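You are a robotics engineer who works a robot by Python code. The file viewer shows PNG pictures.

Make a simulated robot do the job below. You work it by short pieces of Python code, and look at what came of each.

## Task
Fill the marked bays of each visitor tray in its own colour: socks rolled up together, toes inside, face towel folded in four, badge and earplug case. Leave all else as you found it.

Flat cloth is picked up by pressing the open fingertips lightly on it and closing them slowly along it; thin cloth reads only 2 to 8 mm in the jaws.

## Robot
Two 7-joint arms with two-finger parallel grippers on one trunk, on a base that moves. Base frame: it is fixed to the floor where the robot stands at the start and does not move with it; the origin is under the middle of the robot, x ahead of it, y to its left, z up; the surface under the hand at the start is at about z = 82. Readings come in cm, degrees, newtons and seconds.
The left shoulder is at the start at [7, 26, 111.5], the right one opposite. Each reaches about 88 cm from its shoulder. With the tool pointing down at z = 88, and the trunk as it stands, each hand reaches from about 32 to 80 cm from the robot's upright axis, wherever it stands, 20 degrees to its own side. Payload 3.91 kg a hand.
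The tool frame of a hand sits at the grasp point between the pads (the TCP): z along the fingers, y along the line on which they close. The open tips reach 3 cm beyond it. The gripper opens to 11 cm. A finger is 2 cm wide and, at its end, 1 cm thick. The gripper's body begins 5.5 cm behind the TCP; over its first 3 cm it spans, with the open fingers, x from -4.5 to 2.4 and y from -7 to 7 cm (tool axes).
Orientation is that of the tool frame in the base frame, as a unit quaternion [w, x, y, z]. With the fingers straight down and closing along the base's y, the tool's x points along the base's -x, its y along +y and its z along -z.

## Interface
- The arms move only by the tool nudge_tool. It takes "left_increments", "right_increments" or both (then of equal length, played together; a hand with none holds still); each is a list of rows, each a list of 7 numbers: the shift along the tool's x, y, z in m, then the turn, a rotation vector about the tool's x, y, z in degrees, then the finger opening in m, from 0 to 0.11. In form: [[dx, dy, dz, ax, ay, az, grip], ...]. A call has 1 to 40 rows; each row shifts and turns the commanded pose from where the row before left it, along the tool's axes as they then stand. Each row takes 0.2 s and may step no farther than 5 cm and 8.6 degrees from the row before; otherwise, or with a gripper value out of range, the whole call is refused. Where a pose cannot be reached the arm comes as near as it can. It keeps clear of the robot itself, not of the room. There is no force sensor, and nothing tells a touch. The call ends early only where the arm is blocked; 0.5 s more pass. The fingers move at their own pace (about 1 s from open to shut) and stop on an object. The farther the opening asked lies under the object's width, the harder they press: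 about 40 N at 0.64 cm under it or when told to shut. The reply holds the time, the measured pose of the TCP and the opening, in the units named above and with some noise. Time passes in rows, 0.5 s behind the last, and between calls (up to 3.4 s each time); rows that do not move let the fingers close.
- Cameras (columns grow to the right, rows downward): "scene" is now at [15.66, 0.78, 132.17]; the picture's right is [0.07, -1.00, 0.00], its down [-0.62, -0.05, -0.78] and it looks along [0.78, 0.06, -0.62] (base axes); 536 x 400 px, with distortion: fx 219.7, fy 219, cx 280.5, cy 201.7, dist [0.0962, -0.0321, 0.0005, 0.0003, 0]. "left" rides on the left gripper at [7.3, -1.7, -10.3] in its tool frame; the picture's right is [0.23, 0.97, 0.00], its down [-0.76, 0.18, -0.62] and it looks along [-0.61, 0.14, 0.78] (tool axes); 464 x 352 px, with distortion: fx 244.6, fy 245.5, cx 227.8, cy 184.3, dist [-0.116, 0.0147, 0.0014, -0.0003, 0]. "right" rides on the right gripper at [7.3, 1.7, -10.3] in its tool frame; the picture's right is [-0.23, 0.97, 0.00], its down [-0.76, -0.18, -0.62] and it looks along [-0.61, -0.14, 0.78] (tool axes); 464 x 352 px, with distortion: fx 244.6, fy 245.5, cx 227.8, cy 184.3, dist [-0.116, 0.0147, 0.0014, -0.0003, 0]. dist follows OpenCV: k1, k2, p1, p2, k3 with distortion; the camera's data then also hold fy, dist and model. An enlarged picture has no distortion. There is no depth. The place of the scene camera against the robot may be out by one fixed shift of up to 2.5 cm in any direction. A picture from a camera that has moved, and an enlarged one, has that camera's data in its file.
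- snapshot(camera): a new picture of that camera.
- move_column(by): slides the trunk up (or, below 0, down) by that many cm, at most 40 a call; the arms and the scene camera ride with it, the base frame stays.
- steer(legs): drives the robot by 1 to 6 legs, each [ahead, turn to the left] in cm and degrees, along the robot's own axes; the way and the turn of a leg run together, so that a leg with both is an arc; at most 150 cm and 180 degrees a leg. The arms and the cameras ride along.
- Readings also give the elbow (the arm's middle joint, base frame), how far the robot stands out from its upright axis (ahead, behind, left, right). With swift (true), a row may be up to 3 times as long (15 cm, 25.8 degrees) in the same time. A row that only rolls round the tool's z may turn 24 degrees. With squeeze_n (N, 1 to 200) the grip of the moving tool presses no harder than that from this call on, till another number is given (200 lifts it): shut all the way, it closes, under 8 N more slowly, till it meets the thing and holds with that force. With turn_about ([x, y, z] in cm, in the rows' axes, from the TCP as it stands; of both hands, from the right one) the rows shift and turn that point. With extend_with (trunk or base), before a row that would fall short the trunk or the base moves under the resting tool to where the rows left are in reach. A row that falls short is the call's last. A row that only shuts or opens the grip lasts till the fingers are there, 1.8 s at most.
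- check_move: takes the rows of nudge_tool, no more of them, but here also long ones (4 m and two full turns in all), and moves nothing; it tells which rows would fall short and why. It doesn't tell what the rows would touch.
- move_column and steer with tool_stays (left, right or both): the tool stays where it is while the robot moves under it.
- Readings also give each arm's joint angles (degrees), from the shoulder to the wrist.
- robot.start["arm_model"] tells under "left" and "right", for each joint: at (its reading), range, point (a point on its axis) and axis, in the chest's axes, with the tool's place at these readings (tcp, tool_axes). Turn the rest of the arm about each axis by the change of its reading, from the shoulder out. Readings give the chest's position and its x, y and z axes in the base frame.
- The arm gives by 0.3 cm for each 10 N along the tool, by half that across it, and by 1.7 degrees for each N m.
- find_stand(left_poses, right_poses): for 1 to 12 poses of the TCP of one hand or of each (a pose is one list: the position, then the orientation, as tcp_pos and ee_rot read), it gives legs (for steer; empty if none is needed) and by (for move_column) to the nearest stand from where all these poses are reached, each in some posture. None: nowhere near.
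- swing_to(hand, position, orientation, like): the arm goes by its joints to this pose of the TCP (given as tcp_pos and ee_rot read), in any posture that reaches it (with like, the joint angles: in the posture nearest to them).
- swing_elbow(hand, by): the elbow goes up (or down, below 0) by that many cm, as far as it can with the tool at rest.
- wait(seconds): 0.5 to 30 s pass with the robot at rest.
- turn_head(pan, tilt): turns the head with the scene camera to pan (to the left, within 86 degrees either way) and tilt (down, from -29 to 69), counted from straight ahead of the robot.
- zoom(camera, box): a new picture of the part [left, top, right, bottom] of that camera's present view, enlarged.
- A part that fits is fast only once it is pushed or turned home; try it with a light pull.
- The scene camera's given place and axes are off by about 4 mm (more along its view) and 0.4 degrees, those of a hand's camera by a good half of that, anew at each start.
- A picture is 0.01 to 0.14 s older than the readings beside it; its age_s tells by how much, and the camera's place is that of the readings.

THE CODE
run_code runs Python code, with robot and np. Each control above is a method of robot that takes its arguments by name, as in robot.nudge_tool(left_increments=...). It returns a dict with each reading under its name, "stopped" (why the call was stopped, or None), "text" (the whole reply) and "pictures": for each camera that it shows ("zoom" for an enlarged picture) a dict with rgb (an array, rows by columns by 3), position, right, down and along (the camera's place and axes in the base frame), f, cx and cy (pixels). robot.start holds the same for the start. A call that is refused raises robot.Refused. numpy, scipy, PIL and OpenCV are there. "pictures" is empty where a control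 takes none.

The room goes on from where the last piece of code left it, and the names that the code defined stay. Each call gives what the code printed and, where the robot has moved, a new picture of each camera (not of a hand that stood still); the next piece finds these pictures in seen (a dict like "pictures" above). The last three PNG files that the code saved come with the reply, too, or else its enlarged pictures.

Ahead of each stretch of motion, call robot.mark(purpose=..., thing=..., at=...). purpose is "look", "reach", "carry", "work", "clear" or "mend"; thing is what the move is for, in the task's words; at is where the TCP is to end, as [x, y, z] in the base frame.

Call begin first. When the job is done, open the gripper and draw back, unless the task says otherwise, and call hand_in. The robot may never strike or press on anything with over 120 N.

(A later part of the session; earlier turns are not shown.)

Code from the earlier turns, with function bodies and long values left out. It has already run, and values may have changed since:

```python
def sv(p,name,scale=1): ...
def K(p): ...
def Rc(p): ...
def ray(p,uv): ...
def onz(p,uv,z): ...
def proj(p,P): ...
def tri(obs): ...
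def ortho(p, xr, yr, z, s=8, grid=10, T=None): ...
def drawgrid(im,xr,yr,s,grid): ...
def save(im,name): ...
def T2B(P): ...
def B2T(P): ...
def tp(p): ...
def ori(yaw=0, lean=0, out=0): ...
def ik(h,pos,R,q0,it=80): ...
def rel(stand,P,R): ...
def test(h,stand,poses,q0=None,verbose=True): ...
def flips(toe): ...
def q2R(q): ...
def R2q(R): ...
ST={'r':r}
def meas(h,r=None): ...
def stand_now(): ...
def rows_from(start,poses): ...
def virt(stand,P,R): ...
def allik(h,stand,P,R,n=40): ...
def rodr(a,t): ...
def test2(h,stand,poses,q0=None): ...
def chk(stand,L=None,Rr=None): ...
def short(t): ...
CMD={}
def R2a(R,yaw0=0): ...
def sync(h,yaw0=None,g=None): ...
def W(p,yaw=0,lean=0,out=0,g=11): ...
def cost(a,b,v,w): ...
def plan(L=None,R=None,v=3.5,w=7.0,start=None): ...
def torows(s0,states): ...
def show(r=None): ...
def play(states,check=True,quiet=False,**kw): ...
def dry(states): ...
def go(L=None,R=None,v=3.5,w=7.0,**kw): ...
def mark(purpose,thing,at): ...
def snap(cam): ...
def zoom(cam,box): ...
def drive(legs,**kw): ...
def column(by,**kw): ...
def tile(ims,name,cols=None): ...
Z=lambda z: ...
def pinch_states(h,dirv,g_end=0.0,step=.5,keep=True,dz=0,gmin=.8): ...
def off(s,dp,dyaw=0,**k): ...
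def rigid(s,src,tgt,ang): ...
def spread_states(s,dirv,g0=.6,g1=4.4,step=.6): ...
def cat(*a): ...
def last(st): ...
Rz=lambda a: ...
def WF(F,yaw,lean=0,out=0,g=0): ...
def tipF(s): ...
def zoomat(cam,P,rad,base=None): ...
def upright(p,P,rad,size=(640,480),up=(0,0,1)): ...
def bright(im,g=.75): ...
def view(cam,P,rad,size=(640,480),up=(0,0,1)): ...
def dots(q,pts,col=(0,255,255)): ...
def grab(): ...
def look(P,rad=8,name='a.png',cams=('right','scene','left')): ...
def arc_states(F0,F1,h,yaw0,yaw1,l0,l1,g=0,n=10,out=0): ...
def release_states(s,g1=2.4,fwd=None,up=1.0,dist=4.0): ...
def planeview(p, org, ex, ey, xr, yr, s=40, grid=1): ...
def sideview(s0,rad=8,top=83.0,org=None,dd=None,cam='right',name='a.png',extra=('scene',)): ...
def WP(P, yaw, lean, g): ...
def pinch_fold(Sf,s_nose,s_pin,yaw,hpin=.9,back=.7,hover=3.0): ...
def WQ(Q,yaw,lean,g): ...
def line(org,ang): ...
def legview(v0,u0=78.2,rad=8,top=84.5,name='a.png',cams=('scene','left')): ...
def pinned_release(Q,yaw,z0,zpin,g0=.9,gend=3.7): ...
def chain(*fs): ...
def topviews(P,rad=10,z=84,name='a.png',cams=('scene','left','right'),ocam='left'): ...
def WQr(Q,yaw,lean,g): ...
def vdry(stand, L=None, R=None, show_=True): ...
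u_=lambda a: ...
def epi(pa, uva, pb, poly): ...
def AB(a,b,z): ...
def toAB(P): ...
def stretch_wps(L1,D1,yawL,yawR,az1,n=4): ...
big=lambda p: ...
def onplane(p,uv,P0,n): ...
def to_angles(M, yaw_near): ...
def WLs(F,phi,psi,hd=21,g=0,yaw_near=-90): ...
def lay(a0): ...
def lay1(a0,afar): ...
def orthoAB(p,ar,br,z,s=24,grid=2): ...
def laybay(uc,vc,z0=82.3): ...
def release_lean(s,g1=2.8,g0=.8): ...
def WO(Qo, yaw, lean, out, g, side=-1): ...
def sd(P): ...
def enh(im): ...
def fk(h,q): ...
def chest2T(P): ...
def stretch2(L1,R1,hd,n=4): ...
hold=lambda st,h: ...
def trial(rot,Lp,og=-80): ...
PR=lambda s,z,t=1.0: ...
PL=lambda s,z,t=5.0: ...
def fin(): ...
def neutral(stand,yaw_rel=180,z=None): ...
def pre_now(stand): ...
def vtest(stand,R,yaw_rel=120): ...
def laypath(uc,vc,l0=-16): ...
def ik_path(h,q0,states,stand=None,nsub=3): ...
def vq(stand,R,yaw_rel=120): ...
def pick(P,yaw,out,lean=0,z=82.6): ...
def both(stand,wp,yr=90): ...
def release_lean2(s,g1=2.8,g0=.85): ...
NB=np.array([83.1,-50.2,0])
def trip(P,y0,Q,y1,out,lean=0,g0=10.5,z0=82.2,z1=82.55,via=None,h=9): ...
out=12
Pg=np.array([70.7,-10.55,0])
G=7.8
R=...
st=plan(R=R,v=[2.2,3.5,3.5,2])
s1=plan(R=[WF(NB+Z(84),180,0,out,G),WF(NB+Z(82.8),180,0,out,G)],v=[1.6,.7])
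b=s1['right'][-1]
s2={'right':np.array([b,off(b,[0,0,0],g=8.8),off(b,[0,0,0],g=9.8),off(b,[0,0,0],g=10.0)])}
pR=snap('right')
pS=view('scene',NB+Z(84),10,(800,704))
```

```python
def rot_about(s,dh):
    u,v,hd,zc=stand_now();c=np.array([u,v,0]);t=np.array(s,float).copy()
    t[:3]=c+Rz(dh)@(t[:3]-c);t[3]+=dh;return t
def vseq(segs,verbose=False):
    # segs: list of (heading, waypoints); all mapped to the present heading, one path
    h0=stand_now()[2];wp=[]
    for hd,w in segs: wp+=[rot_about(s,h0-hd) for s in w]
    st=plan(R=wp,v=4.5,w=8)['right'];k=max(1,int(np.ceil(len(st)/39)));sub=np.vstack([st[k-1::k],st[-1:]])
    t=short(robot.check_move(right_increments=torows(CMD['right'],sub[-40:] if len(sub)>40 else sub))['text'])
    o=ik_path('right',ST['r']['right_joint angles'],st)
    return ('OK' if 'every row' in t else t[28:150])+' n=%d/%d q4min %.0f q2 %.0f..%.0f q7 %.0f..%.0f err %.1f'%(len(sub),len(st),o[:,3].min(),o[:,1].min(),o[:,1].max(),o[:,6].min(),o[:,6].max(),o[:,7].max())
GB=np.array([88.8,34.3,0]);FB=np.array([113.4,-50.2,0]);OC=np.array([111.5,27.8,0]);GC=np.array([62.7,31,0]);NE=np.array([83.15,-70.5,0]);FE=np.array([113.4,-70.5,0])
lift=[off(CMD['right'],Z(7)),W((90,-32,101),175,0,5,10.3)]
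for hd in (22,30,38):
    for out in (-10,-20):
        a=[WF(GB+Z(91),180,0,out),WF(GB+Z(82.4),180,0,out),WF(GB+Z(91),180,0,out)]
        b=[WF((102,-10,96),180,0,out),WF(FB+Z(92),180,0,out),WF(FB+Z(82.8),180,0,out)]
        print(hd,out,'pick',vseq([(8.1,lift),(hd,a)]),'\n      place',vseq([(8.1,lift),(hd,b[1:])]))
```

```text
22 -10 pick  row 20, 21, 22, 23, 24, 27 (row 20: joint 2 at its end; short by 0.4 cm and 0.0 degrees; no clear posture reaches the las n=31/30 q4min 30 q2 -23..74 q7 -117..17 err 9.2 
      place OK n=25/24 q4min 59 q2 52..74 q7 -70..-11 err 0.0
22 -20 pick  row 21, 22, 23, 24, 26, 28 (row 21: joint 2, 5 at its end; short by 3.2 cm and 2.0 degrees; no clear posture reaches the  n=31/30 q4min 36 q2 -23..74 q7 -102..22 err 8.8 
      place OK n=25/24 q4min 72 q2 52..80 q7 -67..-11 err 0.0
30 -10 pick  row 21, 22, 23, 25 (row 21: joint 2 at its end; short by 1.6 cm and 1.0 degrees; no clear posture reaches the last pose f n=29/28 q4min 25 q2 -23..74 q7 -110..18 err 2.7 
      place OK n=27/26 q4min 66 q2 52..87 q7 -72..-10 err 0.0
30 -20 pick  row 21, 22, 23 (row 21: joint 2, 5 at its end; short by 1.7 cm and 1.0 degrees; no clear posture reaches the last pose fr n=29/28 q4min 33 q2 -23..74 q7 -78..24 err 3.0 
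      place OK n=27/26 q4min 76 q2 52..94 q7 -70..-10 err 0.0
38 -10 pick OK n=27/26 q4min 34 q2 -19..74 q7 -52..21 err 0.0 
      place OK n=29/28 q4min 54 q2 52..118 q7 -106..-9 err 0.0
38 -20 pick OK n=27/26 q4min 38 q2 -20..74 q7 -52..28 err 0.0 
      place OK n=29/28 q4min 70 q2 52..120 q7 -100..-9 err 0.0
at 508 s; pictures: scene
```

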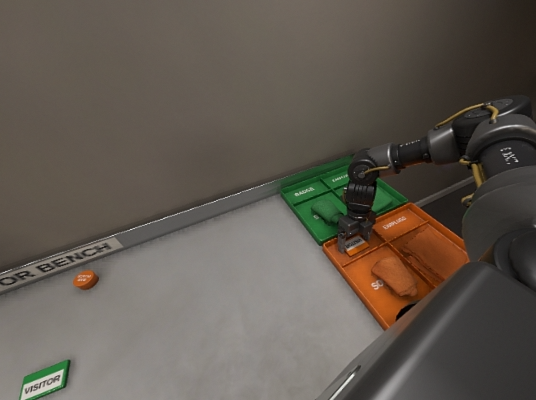

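```python
def pp(P,y,o,z,h=9): return [WF(P+Z(z+h),y,0,o),WF(P+Z(z),y,0,o),WF(P+Z(z+h),y,0,o)]
for hd in (36,41):
    print('---',hd)
    mid=lambda y,o:[WF((100,-12,98),y,0,o)]
    print('GB',vseq([(8.1,lift),(hd,pp(GB,180,-25,82.5))]))
    print('FB',vseq([(8.1,lift),(hd,mid(180,-25)+pp(FB,180,-25,83))]))
    print('OC',vseq([(8.1,lift),(hd,pp(OC,215,-30,82.9))]))
    for y,o in ((140,-30),(140,-20)): print('NE',y,o,vseq([(8.1,lift),(hd,[WF((96,-40,99),160,0,o)]+pp(NE,y,o,83.3))]))
    for y in (215,250): print('GC',y,vseq([(8.1,lift),(hd,pp(GC,y,-35,82.9))]))
    print('FE',vseq([(8.1,lift),(hd,[WF((100,-40,99),160,0,-35)]+pp(FE,140,-35,83.3))]))
pS=view('scene',np.array([104,-52,84.]),14,(900,900));tile([ortho(pS,(88,120),(-64,-36),85,s=25,grid=2)],'a.png')
```

```text
--- 36
GB OK n=28/27 q4min 31 q2 -23..74 q7 -52..30 err 0.0
FB OK n=35/34 q4min 81 q2 49..112 q7 -83..36 err 0.0
OC OK n=26/25 q4min 51 q2 9..74 q7 -52..-8 err 0.0
NE 140 -30  row 15, 16, 17, 18, 19, 20, 21, 22, 23, 24, 25, 26, 27, 28 (row 15: joint 3, 4 at its end; short by 2.2 cm and 4.0 degree n=36/35 q4min 94 q2 52..147 q7 -74..32 err 16.3
NE 140 -20  row 16, 17, 18, 19, 20, 21, 22, 23, 24, 25, 26, 27, 28 (row 16: joint 3, 4, 5 at its end; short by 2.5 cm and 3.0 degrees n=36/35 q4min 86 q2 52..147 q7 -79..27 err 19.9
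GC 215  row 19, 20, 21, 22, 23, 24, 25 (row 19: joint 2, 5 at its end; short by 3.7 cm and 3.0 degrees; no clear posture reaches  n=30/29 q4min 89 q2 -23..74 q7 -52..52 err 12.8
GC 250 OK n=30/29 q4min 93 q2 -23..74 q7 -52..28 err 0.6
FE  row 14, 15, 16, 18, 19, 20, 21, 22 (row 14: joint 3, 4 at its end; short by 0.5 cm and 1.0 degrees; another posture of th n=36/35 q4min 52 q2 52..135 q7 -139..29 err 9.1
--- 41
GB OK n=26/25 q4min 47 q2 -18..74 q7 -52..34 err 0.0
FB  row 16 (row 16: joint 3, 4 at its end; short by 0.9 cm and 1.0 degrees; another posture of the arm reaches the last pose) n=36/35 q4min 69 q2 52..141 q7 -131..39 err 0.6
OC OK n=25/24 q4min 60 q2 18..74 q7 -52..-9 err 0.0
NE 140 -30  row 15, 16, 17, 18, 19, 20, 21, 22, 23, 24, 25, 26, 27, 28, 29 (row 15: joint 3, 4 at its end; short by 2.6 cm and 4.0 de n=37/36 q4min 91 q2 52..147 q7 -69..27 err 13.7
NE 140 -20  row 16, 17, 18, 19, 20, 21, 22, 23, 24, 25, 26, 27, 28, 29 (row 16: joint 3, 4, 5 at its end; short by 2.3 cm and 3.0 deg n=37/36 q4min 85 q2 52..147 q7 -71..28 err 21.1
GC 215  row 18, 19, 20, 21, 22, 23, 24 (row 18: joint 2, 5 at its end; short by 1.0 cm and 1.0 degrees; the last pose is in reach n=29/28 q4min 94 q2 -23..74 q7 -52..57 err 10.6
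GC 250 OK n=29/28 q4min 96 q2 -23..74 q7 -52..30 err 0.2
FE  row 14, 15, 16, 17, 19, 20, 21, 22, 23 (row 14: joint 3, 4 at its end; short by 0.7 cm and 1.0 degrees; another posture o n=37/36 q4min 50 q2 52..136 q7 -140..30 err 9.9
at 508 s; pictures: scene, a.png
```

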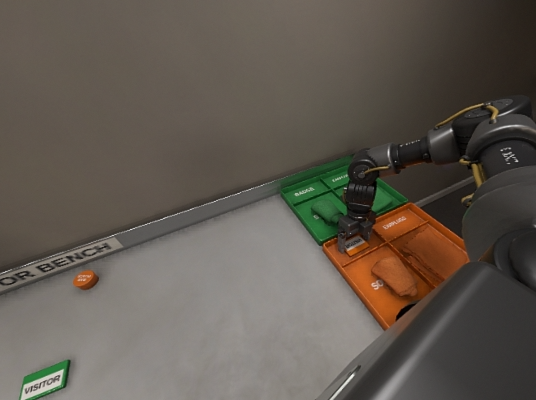

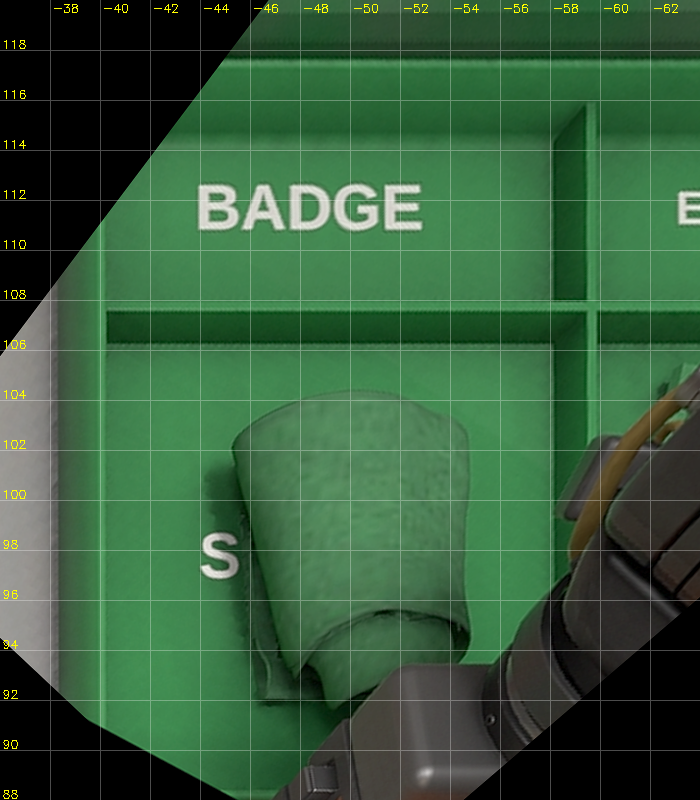

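```python
for hd in (16,20,24):
    print('---',hd)
    for y,o in ((140,-30),(150,-35)): print('NE',y,o,vseq([(8.1,lift),(hd,[WF((96,-40,99),160,0,o)]+pp(NE,y,o,83.3))]))
    for y in (270,295): print('GC',y,vseq([(8.1,lift),(hd,[WF((85,5,98),230,0,-30)]+pp(GC,y,-32,82.9))]))
    print('FE',vseq([(8.1,lift),(hd,[WF((100,-40,99),160,0,-32)]+pp(FE,140,-32,83.3))]))
print('38 GB',vseq([(8.1,lift),(38,pp(GB,180,-22,82.5))]));print('38 FB',vseq([(8.1,lift),(38,[WF((100,-12,98),180,0,-22)]+pp(FB,180,-22,83))]))
```

```text
--- 16
NE 140 -30 OK n=33/32 q4min 97 q2 52..147 q7 -95..11 err 0.0
NE 150 -35 OK n=34/33 q4min 99 q2 52..142 q7 -100..20 err 0.0
GC 270  row 27, 28 (row 27: the arm would meet the robot's body; short by 1.6 cm and 2.0 degrees; the last pose is in reach with  n=35/34 q4min 83 q2 -23..74 q7 -92..10 err 0.8
GC 295 OK n=36/35 q4min 78 q2 -21..74 q7 -107..12 err 0.0
FE OK n=33/32 q4min 44 q2 52..83 q7 -52..6 err 0.0
--- 20
NE 140 -30  row 19, 20 (row 19: joint 3, 5 at its end; short by 3.8 cm and 2.0 degrees; another posture of the arm reaches the last p n=34/33 q4min 97 q2 52..147 q7 -93..12 err 0.2
NE 150 -35 OK n=34/33 q4min 98 q2 52..147 q7 -103..21 err 0.4
GC 270 OK n=34/33 q4min 86 q2 -22..74 q7 -74..12 err 0.0
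GC 295 OK n=35/34 q4min 81 q2 -17..74 q7 -107..14 err 0.0
FE OK n=34/33 q4min 49 q2 52..91 q7 -52..7 err 0.0
--- 24
NE 140 -30  row 17, 18, 19, 20, 21, 22, 23, 24, 25 (row 17: joint 3, 4, 5 at its end; short by 1.2 cm and 1.0 degrees; another postur n=34/33 q4min 97 q2 52..147 q7 -89..12 err 0.7
NE 150 -35  row 16, 19, 20, 21, 22, 23, 24 (row 16: joint 4, 5 at its end; short by 2.2 cm and 4.0 degrees; another posture of the ar n=35/34 q4min 98 q2 52..147 q7 -99..21 err 0.9
GC 270 OK n=34/33 q4min 89 q2 -19..74 q7 -75..16 err 0.0
GC 295 OK n=35/34 q4min 84 q2 -14..74 q7 -108..18 err 0.0
FE OK n=34/33 q4min 52 q2 52..104 q7 -52..9 err 0.0
38 GB OK n=27/26 q4min 38 q2 -21..74 q7 -52..29 err 0.0
38 FB OK n=35/34 q4min 71 q2 52..126 q7 -106..32 err 0.0
at 508 s; pictures: scene
```

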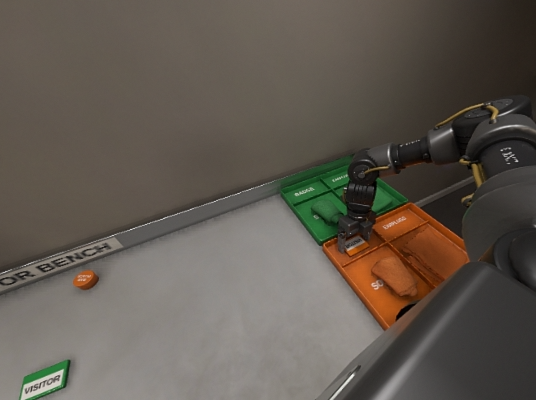

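```python
s=CMD['right']
R=[off(s,Z(2.5),g=10.0),off(s,Z(8),g=10.3),W((88,-34,100),165,0,0,10.5),W((92,-14,99),152,0,-15,10.5)]
st=plan(R=R,v=[1.8,3,4,4]);dry(st)
mark('clear','orange badge',R[-1][:3])
play(st,quiet=True)
mark('reach','green badge',GB+Z(85.5))
drive([[0,32]])
ST['r']=robot.turn_head(pan=-14,tilt=48)
Pb=GB+Z(83);a1=view('scene',Pb,7,(700,700));a2=view('right',Pb,7,(700,700));a3=view('left',Pb,7,(700,700))
tile([ortho(a,(82,96),(27,41),82.95,s=45,grid=1) for a in (a1,a2,a3)],'a.png',3);print(CMD)
```

```text
16 rows every row is in reach
left pos [ 47.29  49.61 103.8 ] ang [-47.2  -0.1  -0.1] open 4.95 | err [0. 0. 0.] q [117.8, 59.3, -125.8, 133.2, -72.4, 2.4, 71.9]
right pos [90.17 14.43 99.04] ang [184.8  -0.1 -14.9] open 10.44 | err [0. 0. 0.] q [103.6, 14.7, -119.9, 118.1, -71.6, -10.5, 46.8]
stand [43.29, -3.91, 40.7, 129.31] t 514.1
{'left': array([ 47.29309069,  49.60845566, 103.8       , -47.2065112 ,  -0.06815187,  -0.09209101,   5.        ]), 'right': array([ 90.16669611,  14.4319442 ,  99.04      , 184.77770886,  -0.08511611, -14.94247874,  10.5       ])}
at 515 s; pictures: scene, right, left, a.png
```

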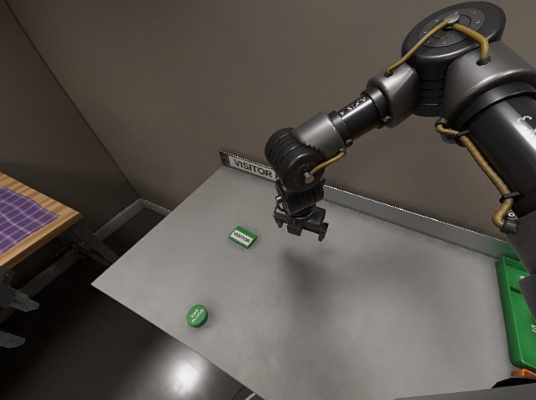

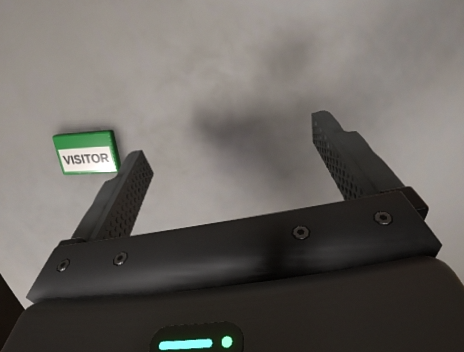

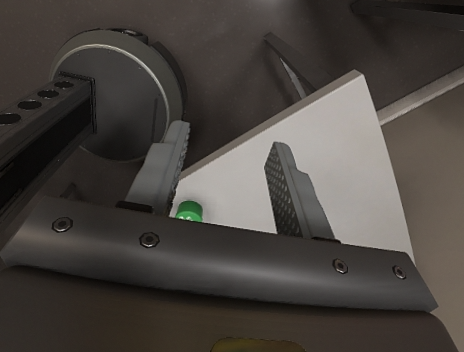

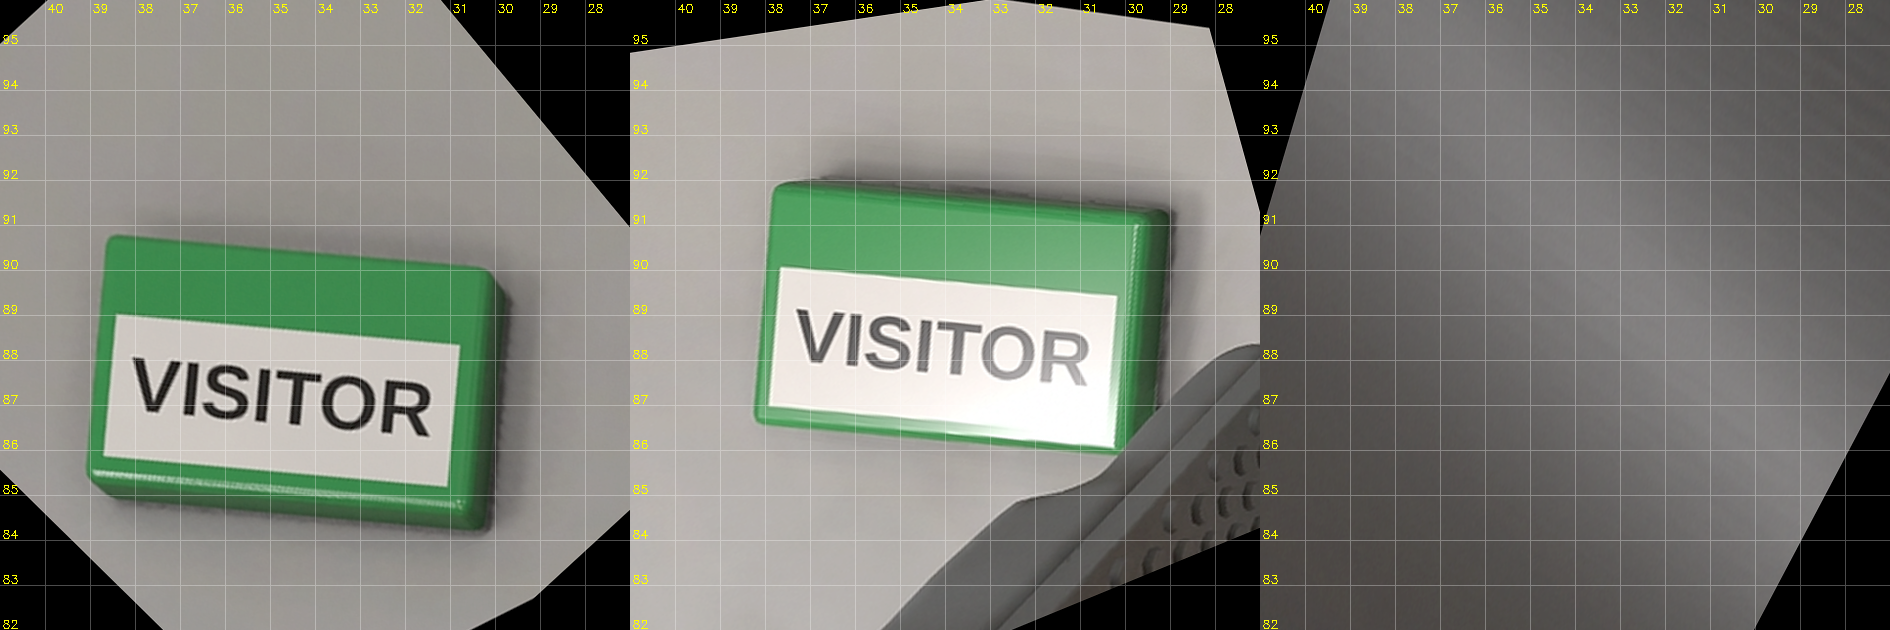

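```python
GB=np.array([88.9,33.95,0]);out=-22
s1=plan(R=[WF(GB+np.array([0,-4,90.5]),177,0,out,10.5),WF(GB+Z(85),175.2,0,out,10.5),WF(GB+Z(82.55),175.2,0,out,10.2)],v=[3.5,2.2,1.0])
b=s1['right'][-1]
cl={'right':np.array([off(b,[0,0,0],g=9.2),off(b,[0,0,0],g=8.6),off(b,[0,0,0],g=7.8),off(b,[0,0,0],g=7.8)])}
carry=lambda:plan(R=[WF(GB+np.array([0,-.7,87.5]),175.5,0,out,G),WF((96,12,95),178,0,-23,G),WF((105,-24,95),180,0,-24,G),WF((112.6,-46,91),180,0,-24,G),WF(FB+Z(87.5),180,0,-23,G),WF(FB+Z(83),180,0,-22,G)],v=[2.2,4,4,4,2,1.5])
al=chain(lambda:cat(s1,cl),carry);dry(al);o=ik_path('right',ST['r']['right_joint angles'],al['right']);print(np.round(o[::4]))
```

```text
49 rows every row is in reach
[[ 103.   12. -120.  115.  -72.  -10.   47.    0.]
 [  96.   -8. -123.   84.  -73.   -6.   45.    0.]
 [  84.  -18. -123.   52.  -72.   -5.   31.    0.]
 [  78.  -19. -123.   45.  -71.   -8.   26.    0.]
 [  78.  -19. -123.   45.  -71.   -8.   26.    0.]
 [  90.  -15. -124.   64.  -72.   -3.   37.    0.]
 [ 103.    6. -127.  107.  -71.  -12.   52.    0.]
 [ 106.   28. -133.  129.  -71.  -26.   50.    0.]
 [ 109.   60. -137.  138.  -72.  -37.   25.    0.]
 [ 125.  103. -133.  128.  -77.  -33.  -26.    0.]
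 [ 135.  123. -121.   98.  -77.  -29.  -76.    0.]
 [ 145.  127. -120.   76.  -74.  -31. -102.    0.]
 [ 151.  129. -125.   70.  -69.  -33. -111.    0.]]
at 515 s; pictures: scene
```

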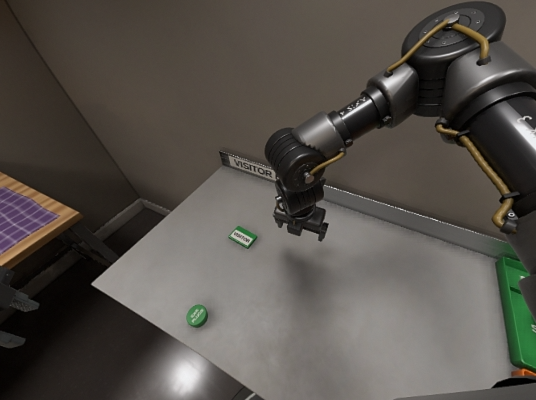

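```python
for q in o[[20,32,36,40,44,-1]]:
    P,Ax=fk('right',q[:7]);Q=chest2T(P);print(np.round(Q[1]),'elbow',np.round(Q[3]),'w5',np.round(Q[4]),'w6',np.round(Q[5]),'tcp',np.round(Q[-1]))
```

```text
[ 65. -19. 129.] elbow [ 84.  14. 127.] w5 [ 78.  34. 116.] w6 [ 81.  33. 109.] tcp [88. 33. 91.]
[ 65. -19. 129.] elbow [102. -30. 134.] w5 [ 95. -11. 122.] w6 [ 93. -13. 115.] tcp [101. -13.  98.]
[ 65. -19. 129.] elbow [ 87. -50. 124.] w5 [ 98. -30. 122.] w6 [ 97. -28. 115.] tcp [105. -28.  98.]
[ 65. -19. 129.] elbow [ 78. -52. 115.] w5 [101. -47. 119.] w6 [103. -43. 112.] tcp [111. -43.  95.]
[ 65. -19. 129.] elbow [ 78. -50. 112.] w5 [101. -54. 114.] w6 [105. -50. 108.] tcp [112. -50.  90.]
[ 65. -19. 129.] elbow [ 79. -48. 109.] w5 [101. -54. 109.] w6 [105. -50. 103.] tcp [112. -50.  86.]
at 515 s; pictures: none, as the robot has not moved
```

```python
mark('reach','green badge',b[:3])
play(cat(s1,cl))
pR=snap('right');pS=view('scene',GB+Z(84),8,(800,704));tile([big(pR),pS['rgb']],'a.png',2)
```

```text
left pos [ 47.3   49.61 103.93] ang [-47.4  -0.1  -0.1] open 4.95 | err [0.01 0.   0.13] q [117.7, 59.3, -125.8, 133.2, -72.4, 2.4, 71.8]
right pos [87.84 33.8  85.44] ang [175.2   0.2 -22.1] open 8.38 | err [ 0.06 -0.25  0.11] q [79.1, -19.0, -123.4, 46.9, -70.9, -8.0, 27.2]
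stand [43.2, -3.84, 40.7, 129.31] t 519.9
at 520 s; pictures: scene, right, a.png
```

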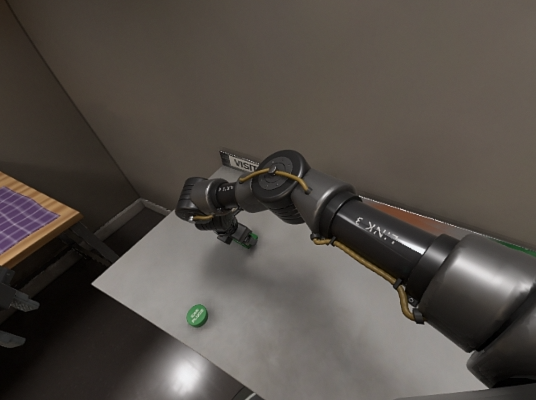

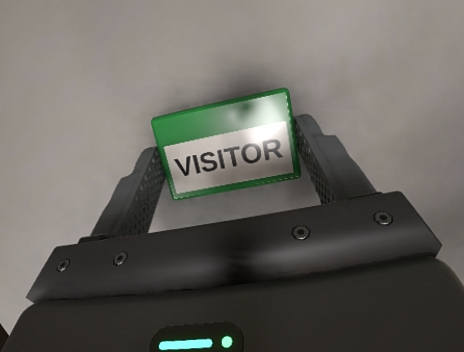

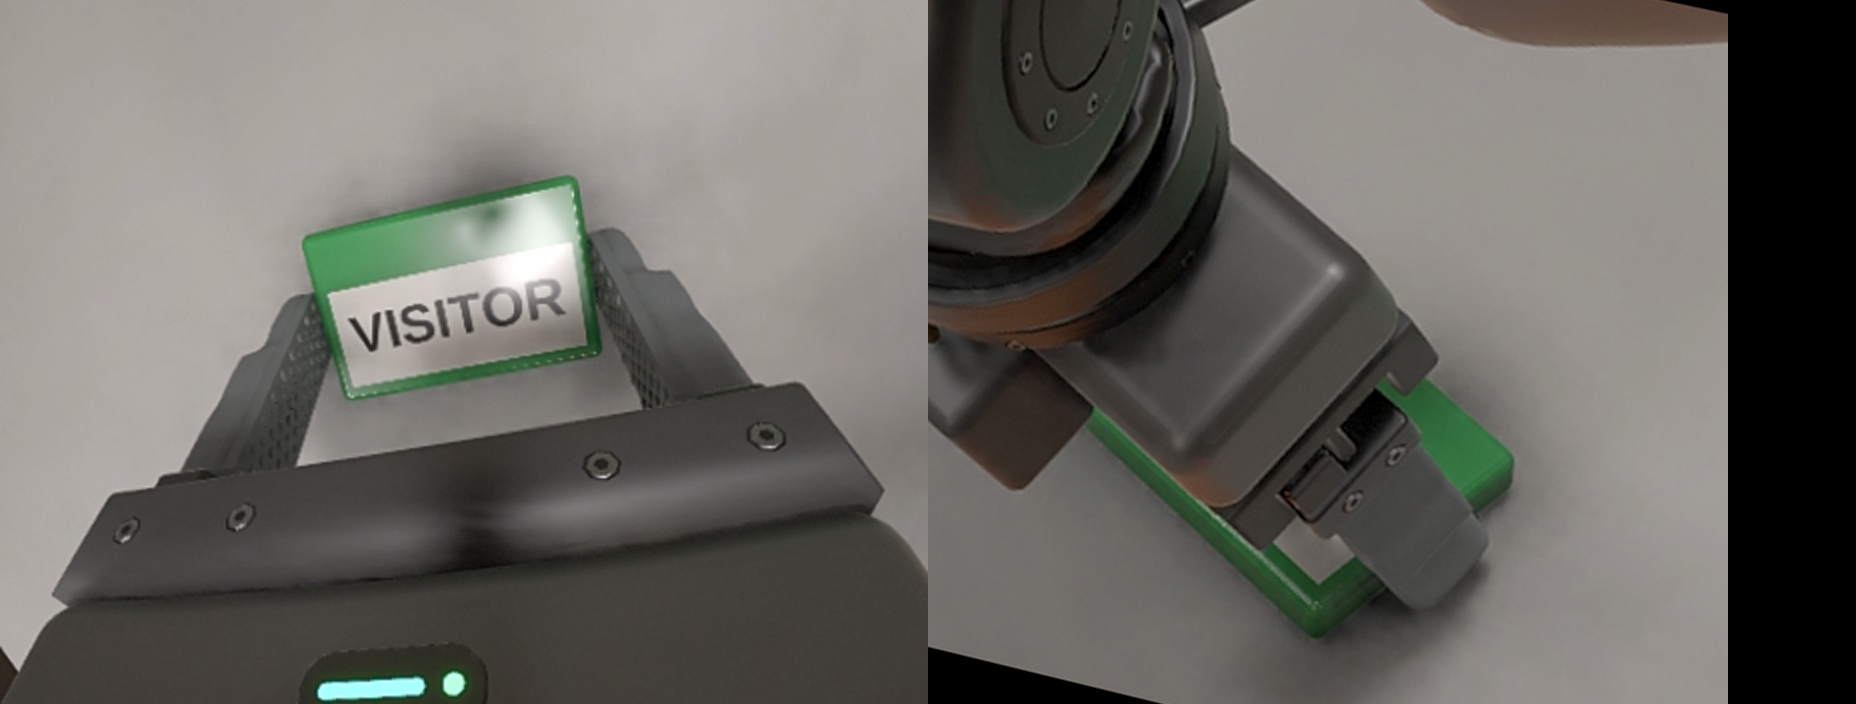

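```python
st=plan(R=[WF(GB+np.array([0,-.7,87.5]),175.5,0,out,G),WF((96,12,95),178,0,-23,G),WF((105,-24,95),180,0,-24,G),WF((112.2,-46,91),180,0,-24,G),WF(FB+np.array([-.2,0,87]),180,0,-22,G)],v=[2.2,4,4,3.6,2]);dry(st)
mark('carry','green badge',WF(FB+Z(83),180,0,out)[:3])
play(st)
pR=snap('right')
tile([big(pR),bright(ortho(pR,(104,121),(-62,-38),85,s=36,grid=1))],'a.png',2);print(pR['position'])
```

```text
30 rows every row is in reach
left pos [ 47.32  49.58 103.95] ang [-47.4  -0.1  -0.1] open 4.95 | err [ 0.03 -0.03  0.15] q [117.6, 59.4, -125.5, 133.2, -72.6, 2.4, 71.8]
right pos [111.94 -50.28  90.12] ang [180.1   0.2 -22.1] open 8.38 | err [-0.13 -0.08  0.34] q [105.1, 112.0, -127.2, 82.9, -44.6, -7.6, -79.3]
stand [43.24, -3.86, 40.7, 129.29] t 526.7
[114.81745715 -52.02365361 102.44      ]
at 527 s; pictures: scene, right, a.png
```

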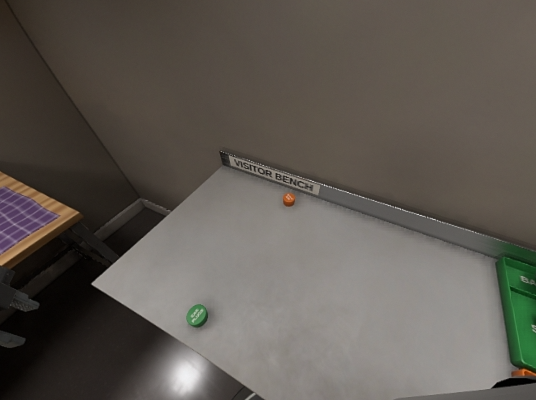

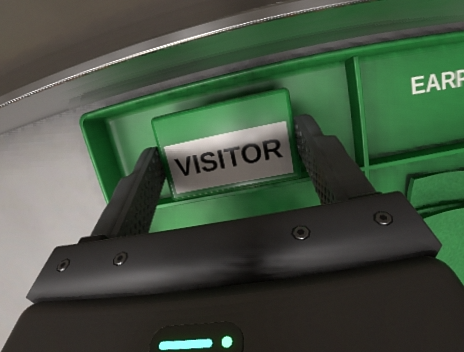

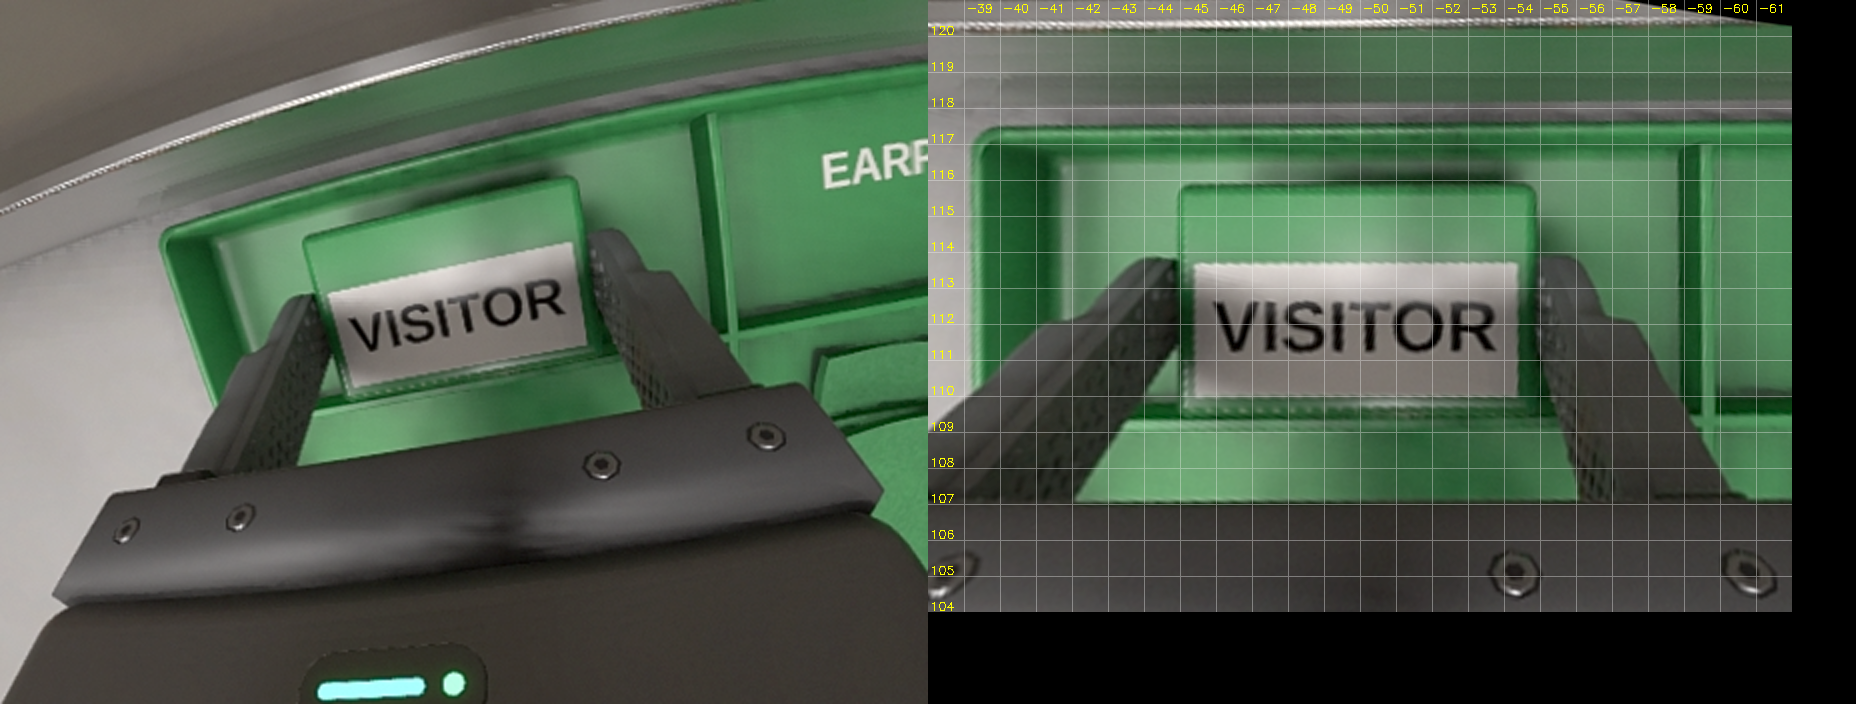

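```python
Q=FB+np.array([-.1,0,0])
s1=plan(R=[WF(Q+Z(84),180,0,out,G),WF(Q+Z(82.8),180,0,out,G)],v=[1.6,.7])
b=s1['right'][-1]
s2={'right':np.array([b,off(b,[0,0,0],g=8.8),off(b,[0,0,0],g=9.8),off(b,[0,0,0],g=10.0)])}
play(cat(s1,s2))
pR=snap('right');a1=view('scene',OC+Z(83.5),6,(700,704))
tile([big(pR),a1['rgb'],ortho(a1,(105,118),(21,34),84.8,s=50,grid=1)],'a.png',2)
```

```text
left pos [ 47.32  49.58 103.95] ang [-47.4  -0.1  -0.1] open 4.95 | err [ 0.03 -0.03  0.15] q [117.5, 59.4, -125.5, 133.2, -72.6, 2.4, 71.8]
right pos [112.07 -50.43  85.97] ang [180.1   0.2 -22.1] open 9.99 | err [-0.11 -0.23  0.39] q [112.2, 110.0, -141.4, 78.4, -37.0, -6.0, -79.5]
stand [43.24, -3.86, 40.7, 129.32] t 530.2
at 530 s; pictures: scene, right, a.png
```

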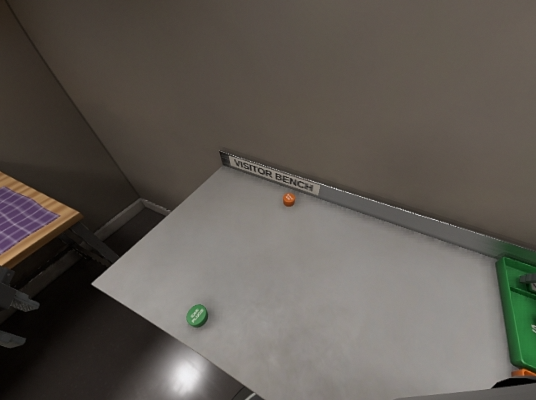

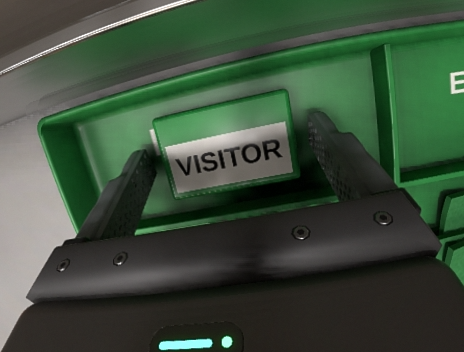

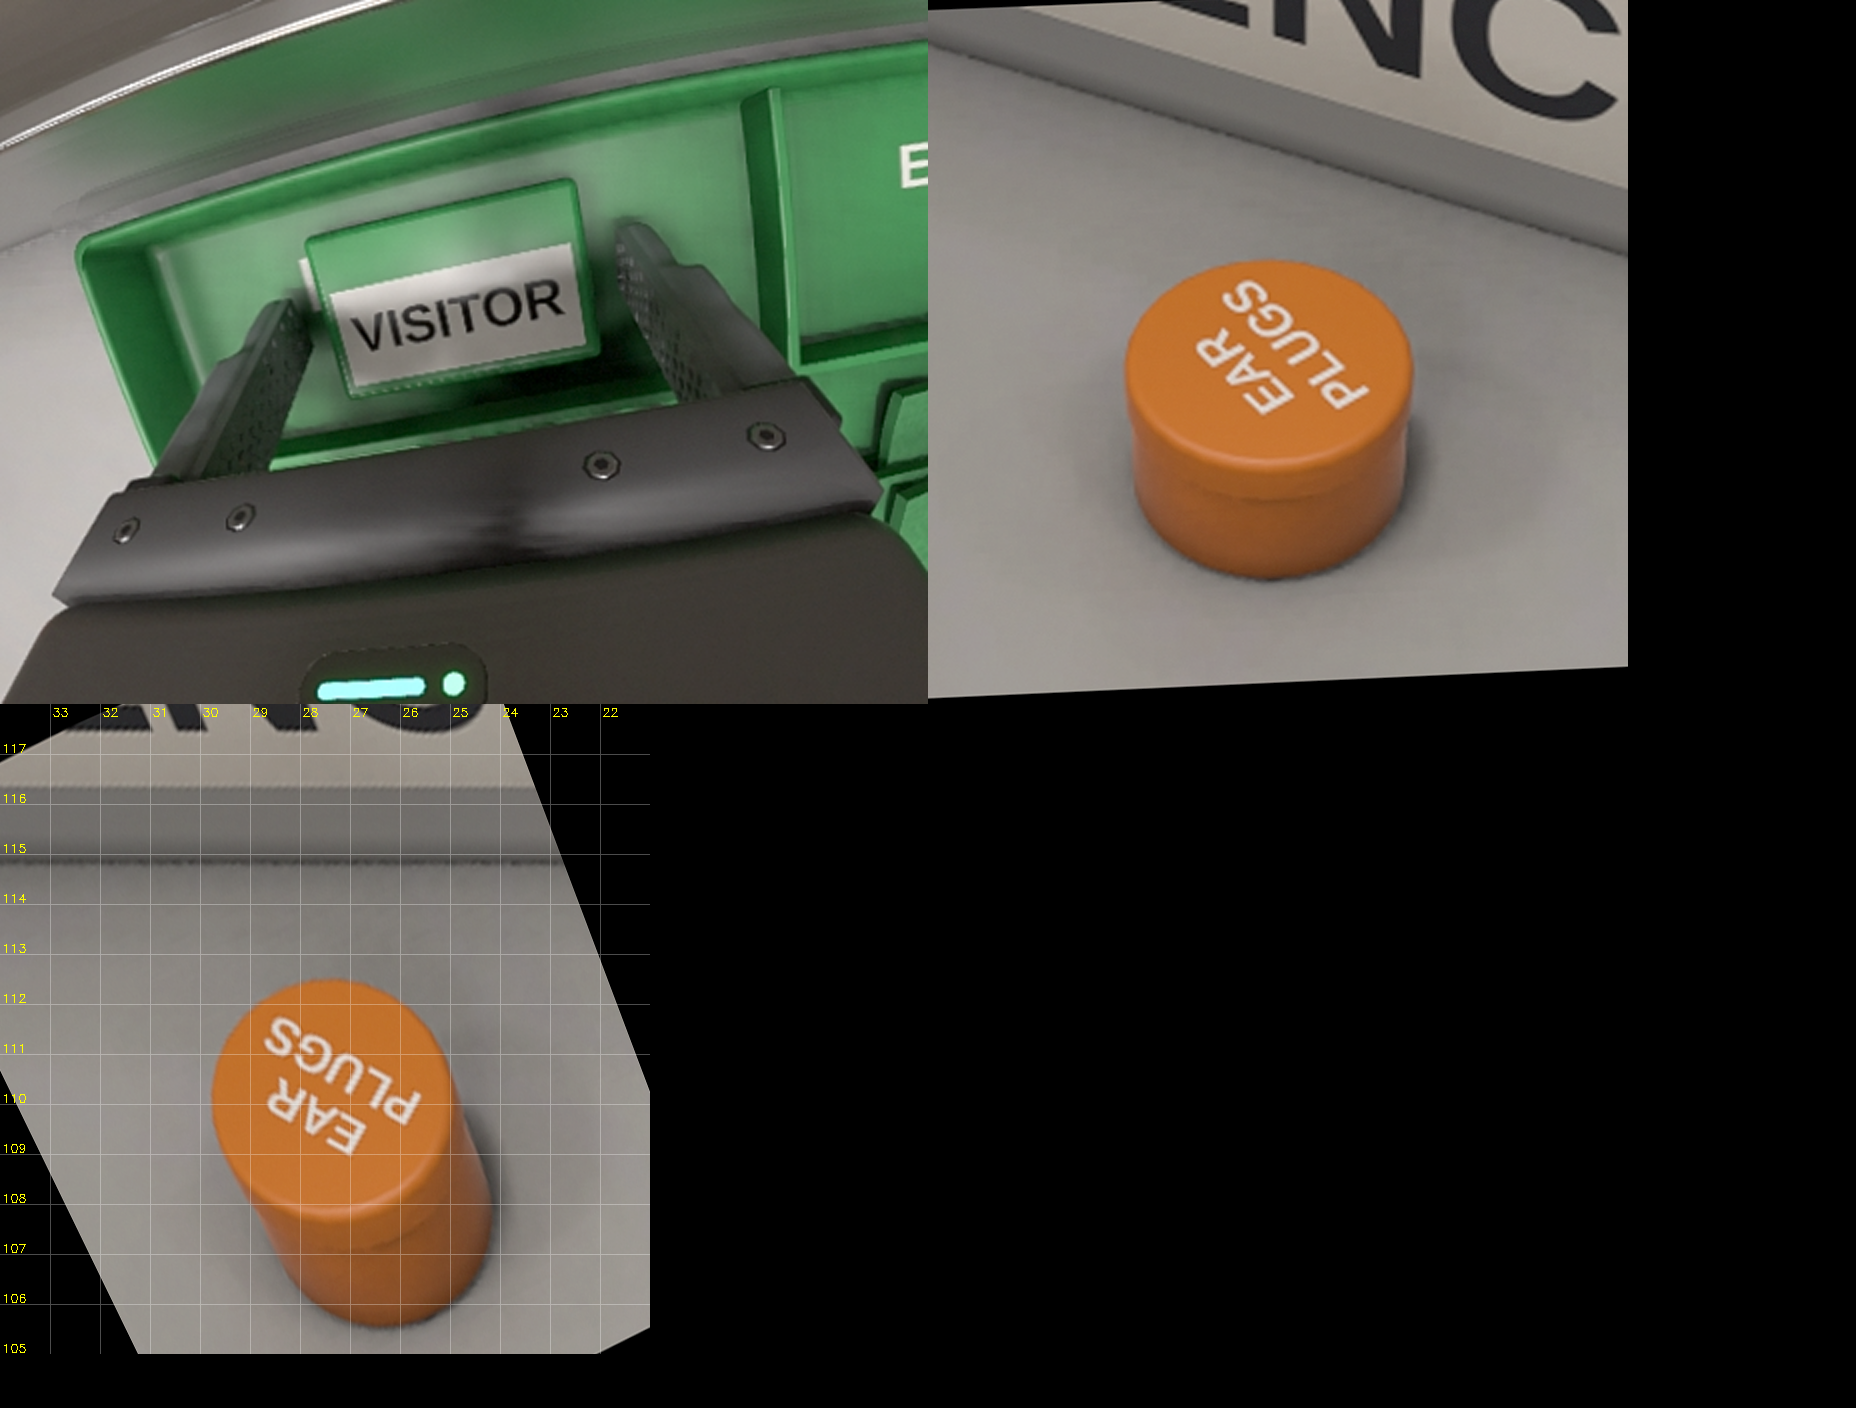

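```python
s=CMD['right'];OC=np.array([111.3,27.3,0]);yo,oo=215,-28
FO=lambda C,y,z:C+u_(y-180)*.7+Z(z)
R=[off(s,Z(2.5)),off(s,Z(8)+np.array([-1.5,1.5,0])),WF((105,-24,96),190,0,-25,8.5),WF((105,8,94.5),206,0,-28,7.5),WF(FO(OC,yo,88.5)-u_(35)*2,yo,0,oo,7)]
st=plan(R=R,v=[1.8,3,4.2,4.2,3.5]);dry(st)
al=chain(lambda:st,lambda:plan(R=[WF(FO(OC,yo,83),yo,0,oo,7)]));print(ik_path('right',ST['r']['right_joint angles'],al['right'])[-1].round())
mark('reach','orange earplug case',R[-1][:3])
play(st)
pR=snap('right')
tile([big(pR),bright(ortho(pR,(105,118),(21,34),84.8,s=50,grid=1))],'a.png',2);print(pR['position'])
```

```text
26 rows every row is in reach
[  78.   15. -112.   57.  -44.  -19.  -42.    0.]
left pos [ 47.32  49.59 103.95] ang [-47.4  -0.1  -0.1] open 4.95 | err [ 0.02 -0.02  0.15] q [117.3, 59.4, -125.6, 133.1, -72.5, 2.2, 71.8]
right pos [108.99  25.69  91.22] ang [215.2   0.2 -28.1] open 6.99 | err [-0.09 -0.06  0.07] q [83.8, 20.0, -109.9, 71.3, -52.0, -22.3, -34.7]
stand [43.29, -3.78, 40.7, 129.51] t 536.0
[111.35025488  25.27226419 103.77      ]
at 536 s; pictures: scene, right, a.png
```

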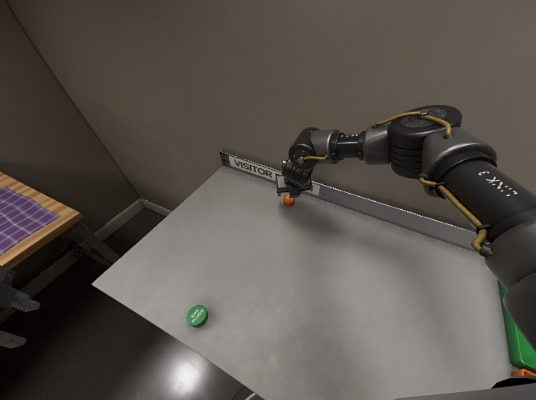

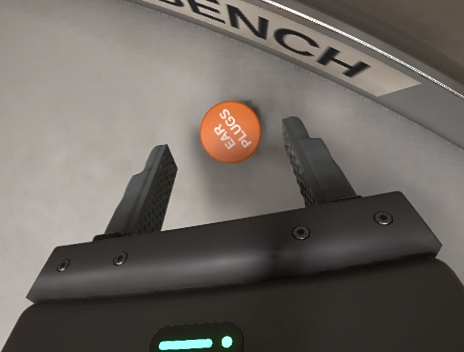

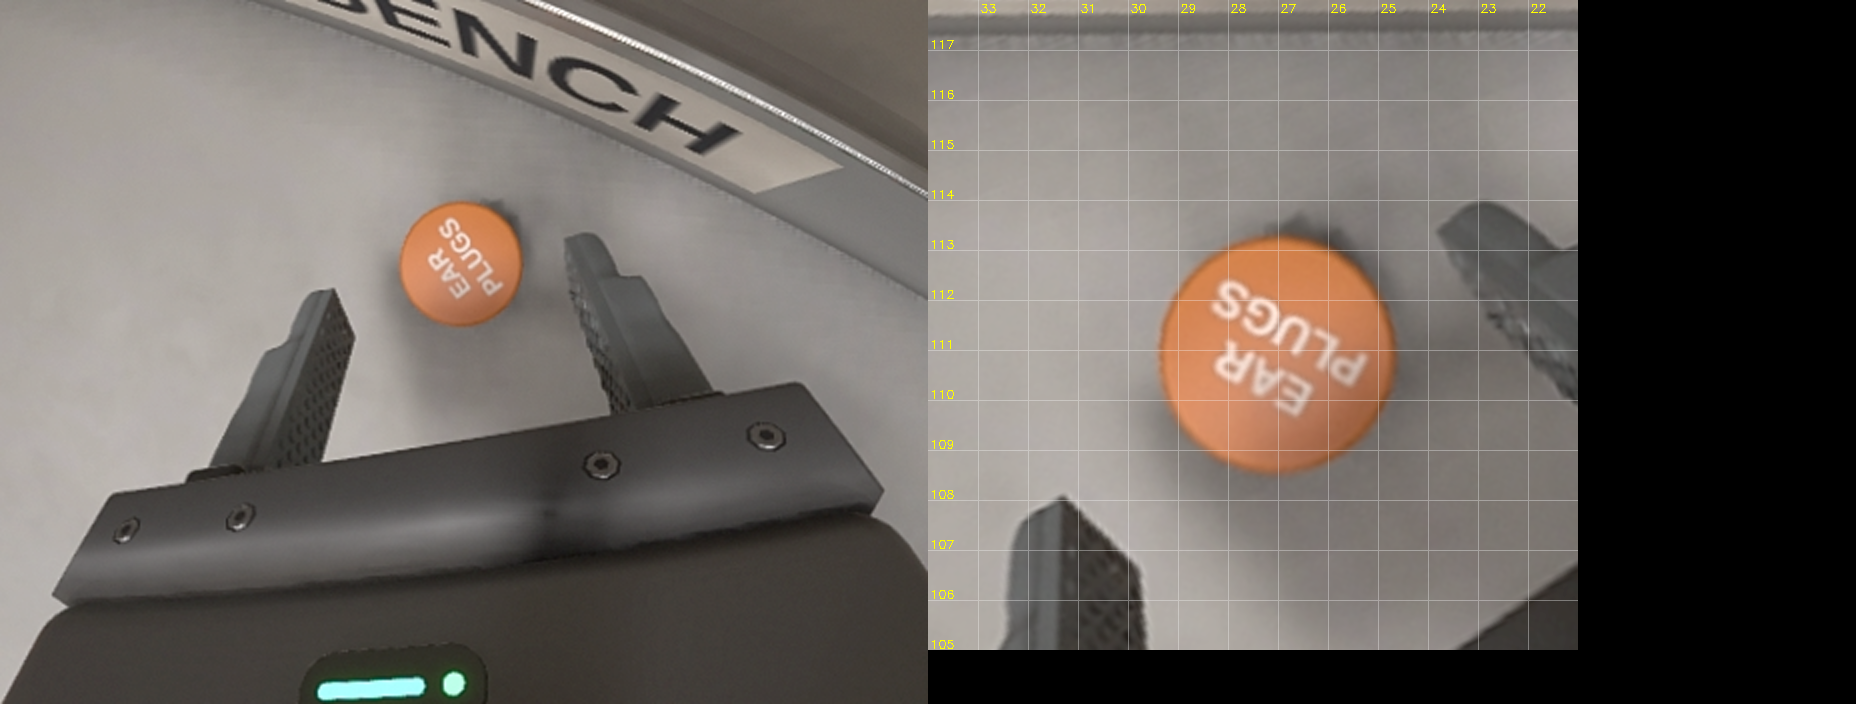

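```python
OC=np.array([111.0,27.05,0]);FO=lambda C,y,z:C+u_(y-180)*.55+Z(z)
s1=plan(R=[WF(FO(OC,yo,85)-u_(35)*.6,yo,0,oo,7),WF(FO(OC,yo,82.95),yo,0,oo,6.6)],v=[2.0,1.1])
b=s1['right'][-1];GC_=4.1
cl={'right':np.array([off(b,[0,0,0],g=g) for g in (5.6,4.9,GC_,GC_)])}
mark('reach','orange earplug case',b[:3])
play(cat(s1,cl))
pR=snap('right');pS=view('scene',OC+Z(84),7,(800,704));tile([big(pR),pS['rgb']],'a.png',2)
```

```text
left pos [ 47.3   49.6  103.93] ang [-47.4  -0.1  -0.1] open 4.95 | err [ 0.   -0.01  0.13] q [117.3, 59.4, -125.6, 133.1, -72.5, 2.2, 71.8]
right pos [110.21  26.42  85.73] ang [215.1   0.2 -27.7] open 4.61 | err [-0.09 -0.14  0.13] q [78.0, 16.3, -111.7, 59.8, -45.0, -19.7, -40.9]
stand [43.29, -3.76, 40.7, 129.51] t 539.6
at 540 s; pictures: scene, right, a.png
```

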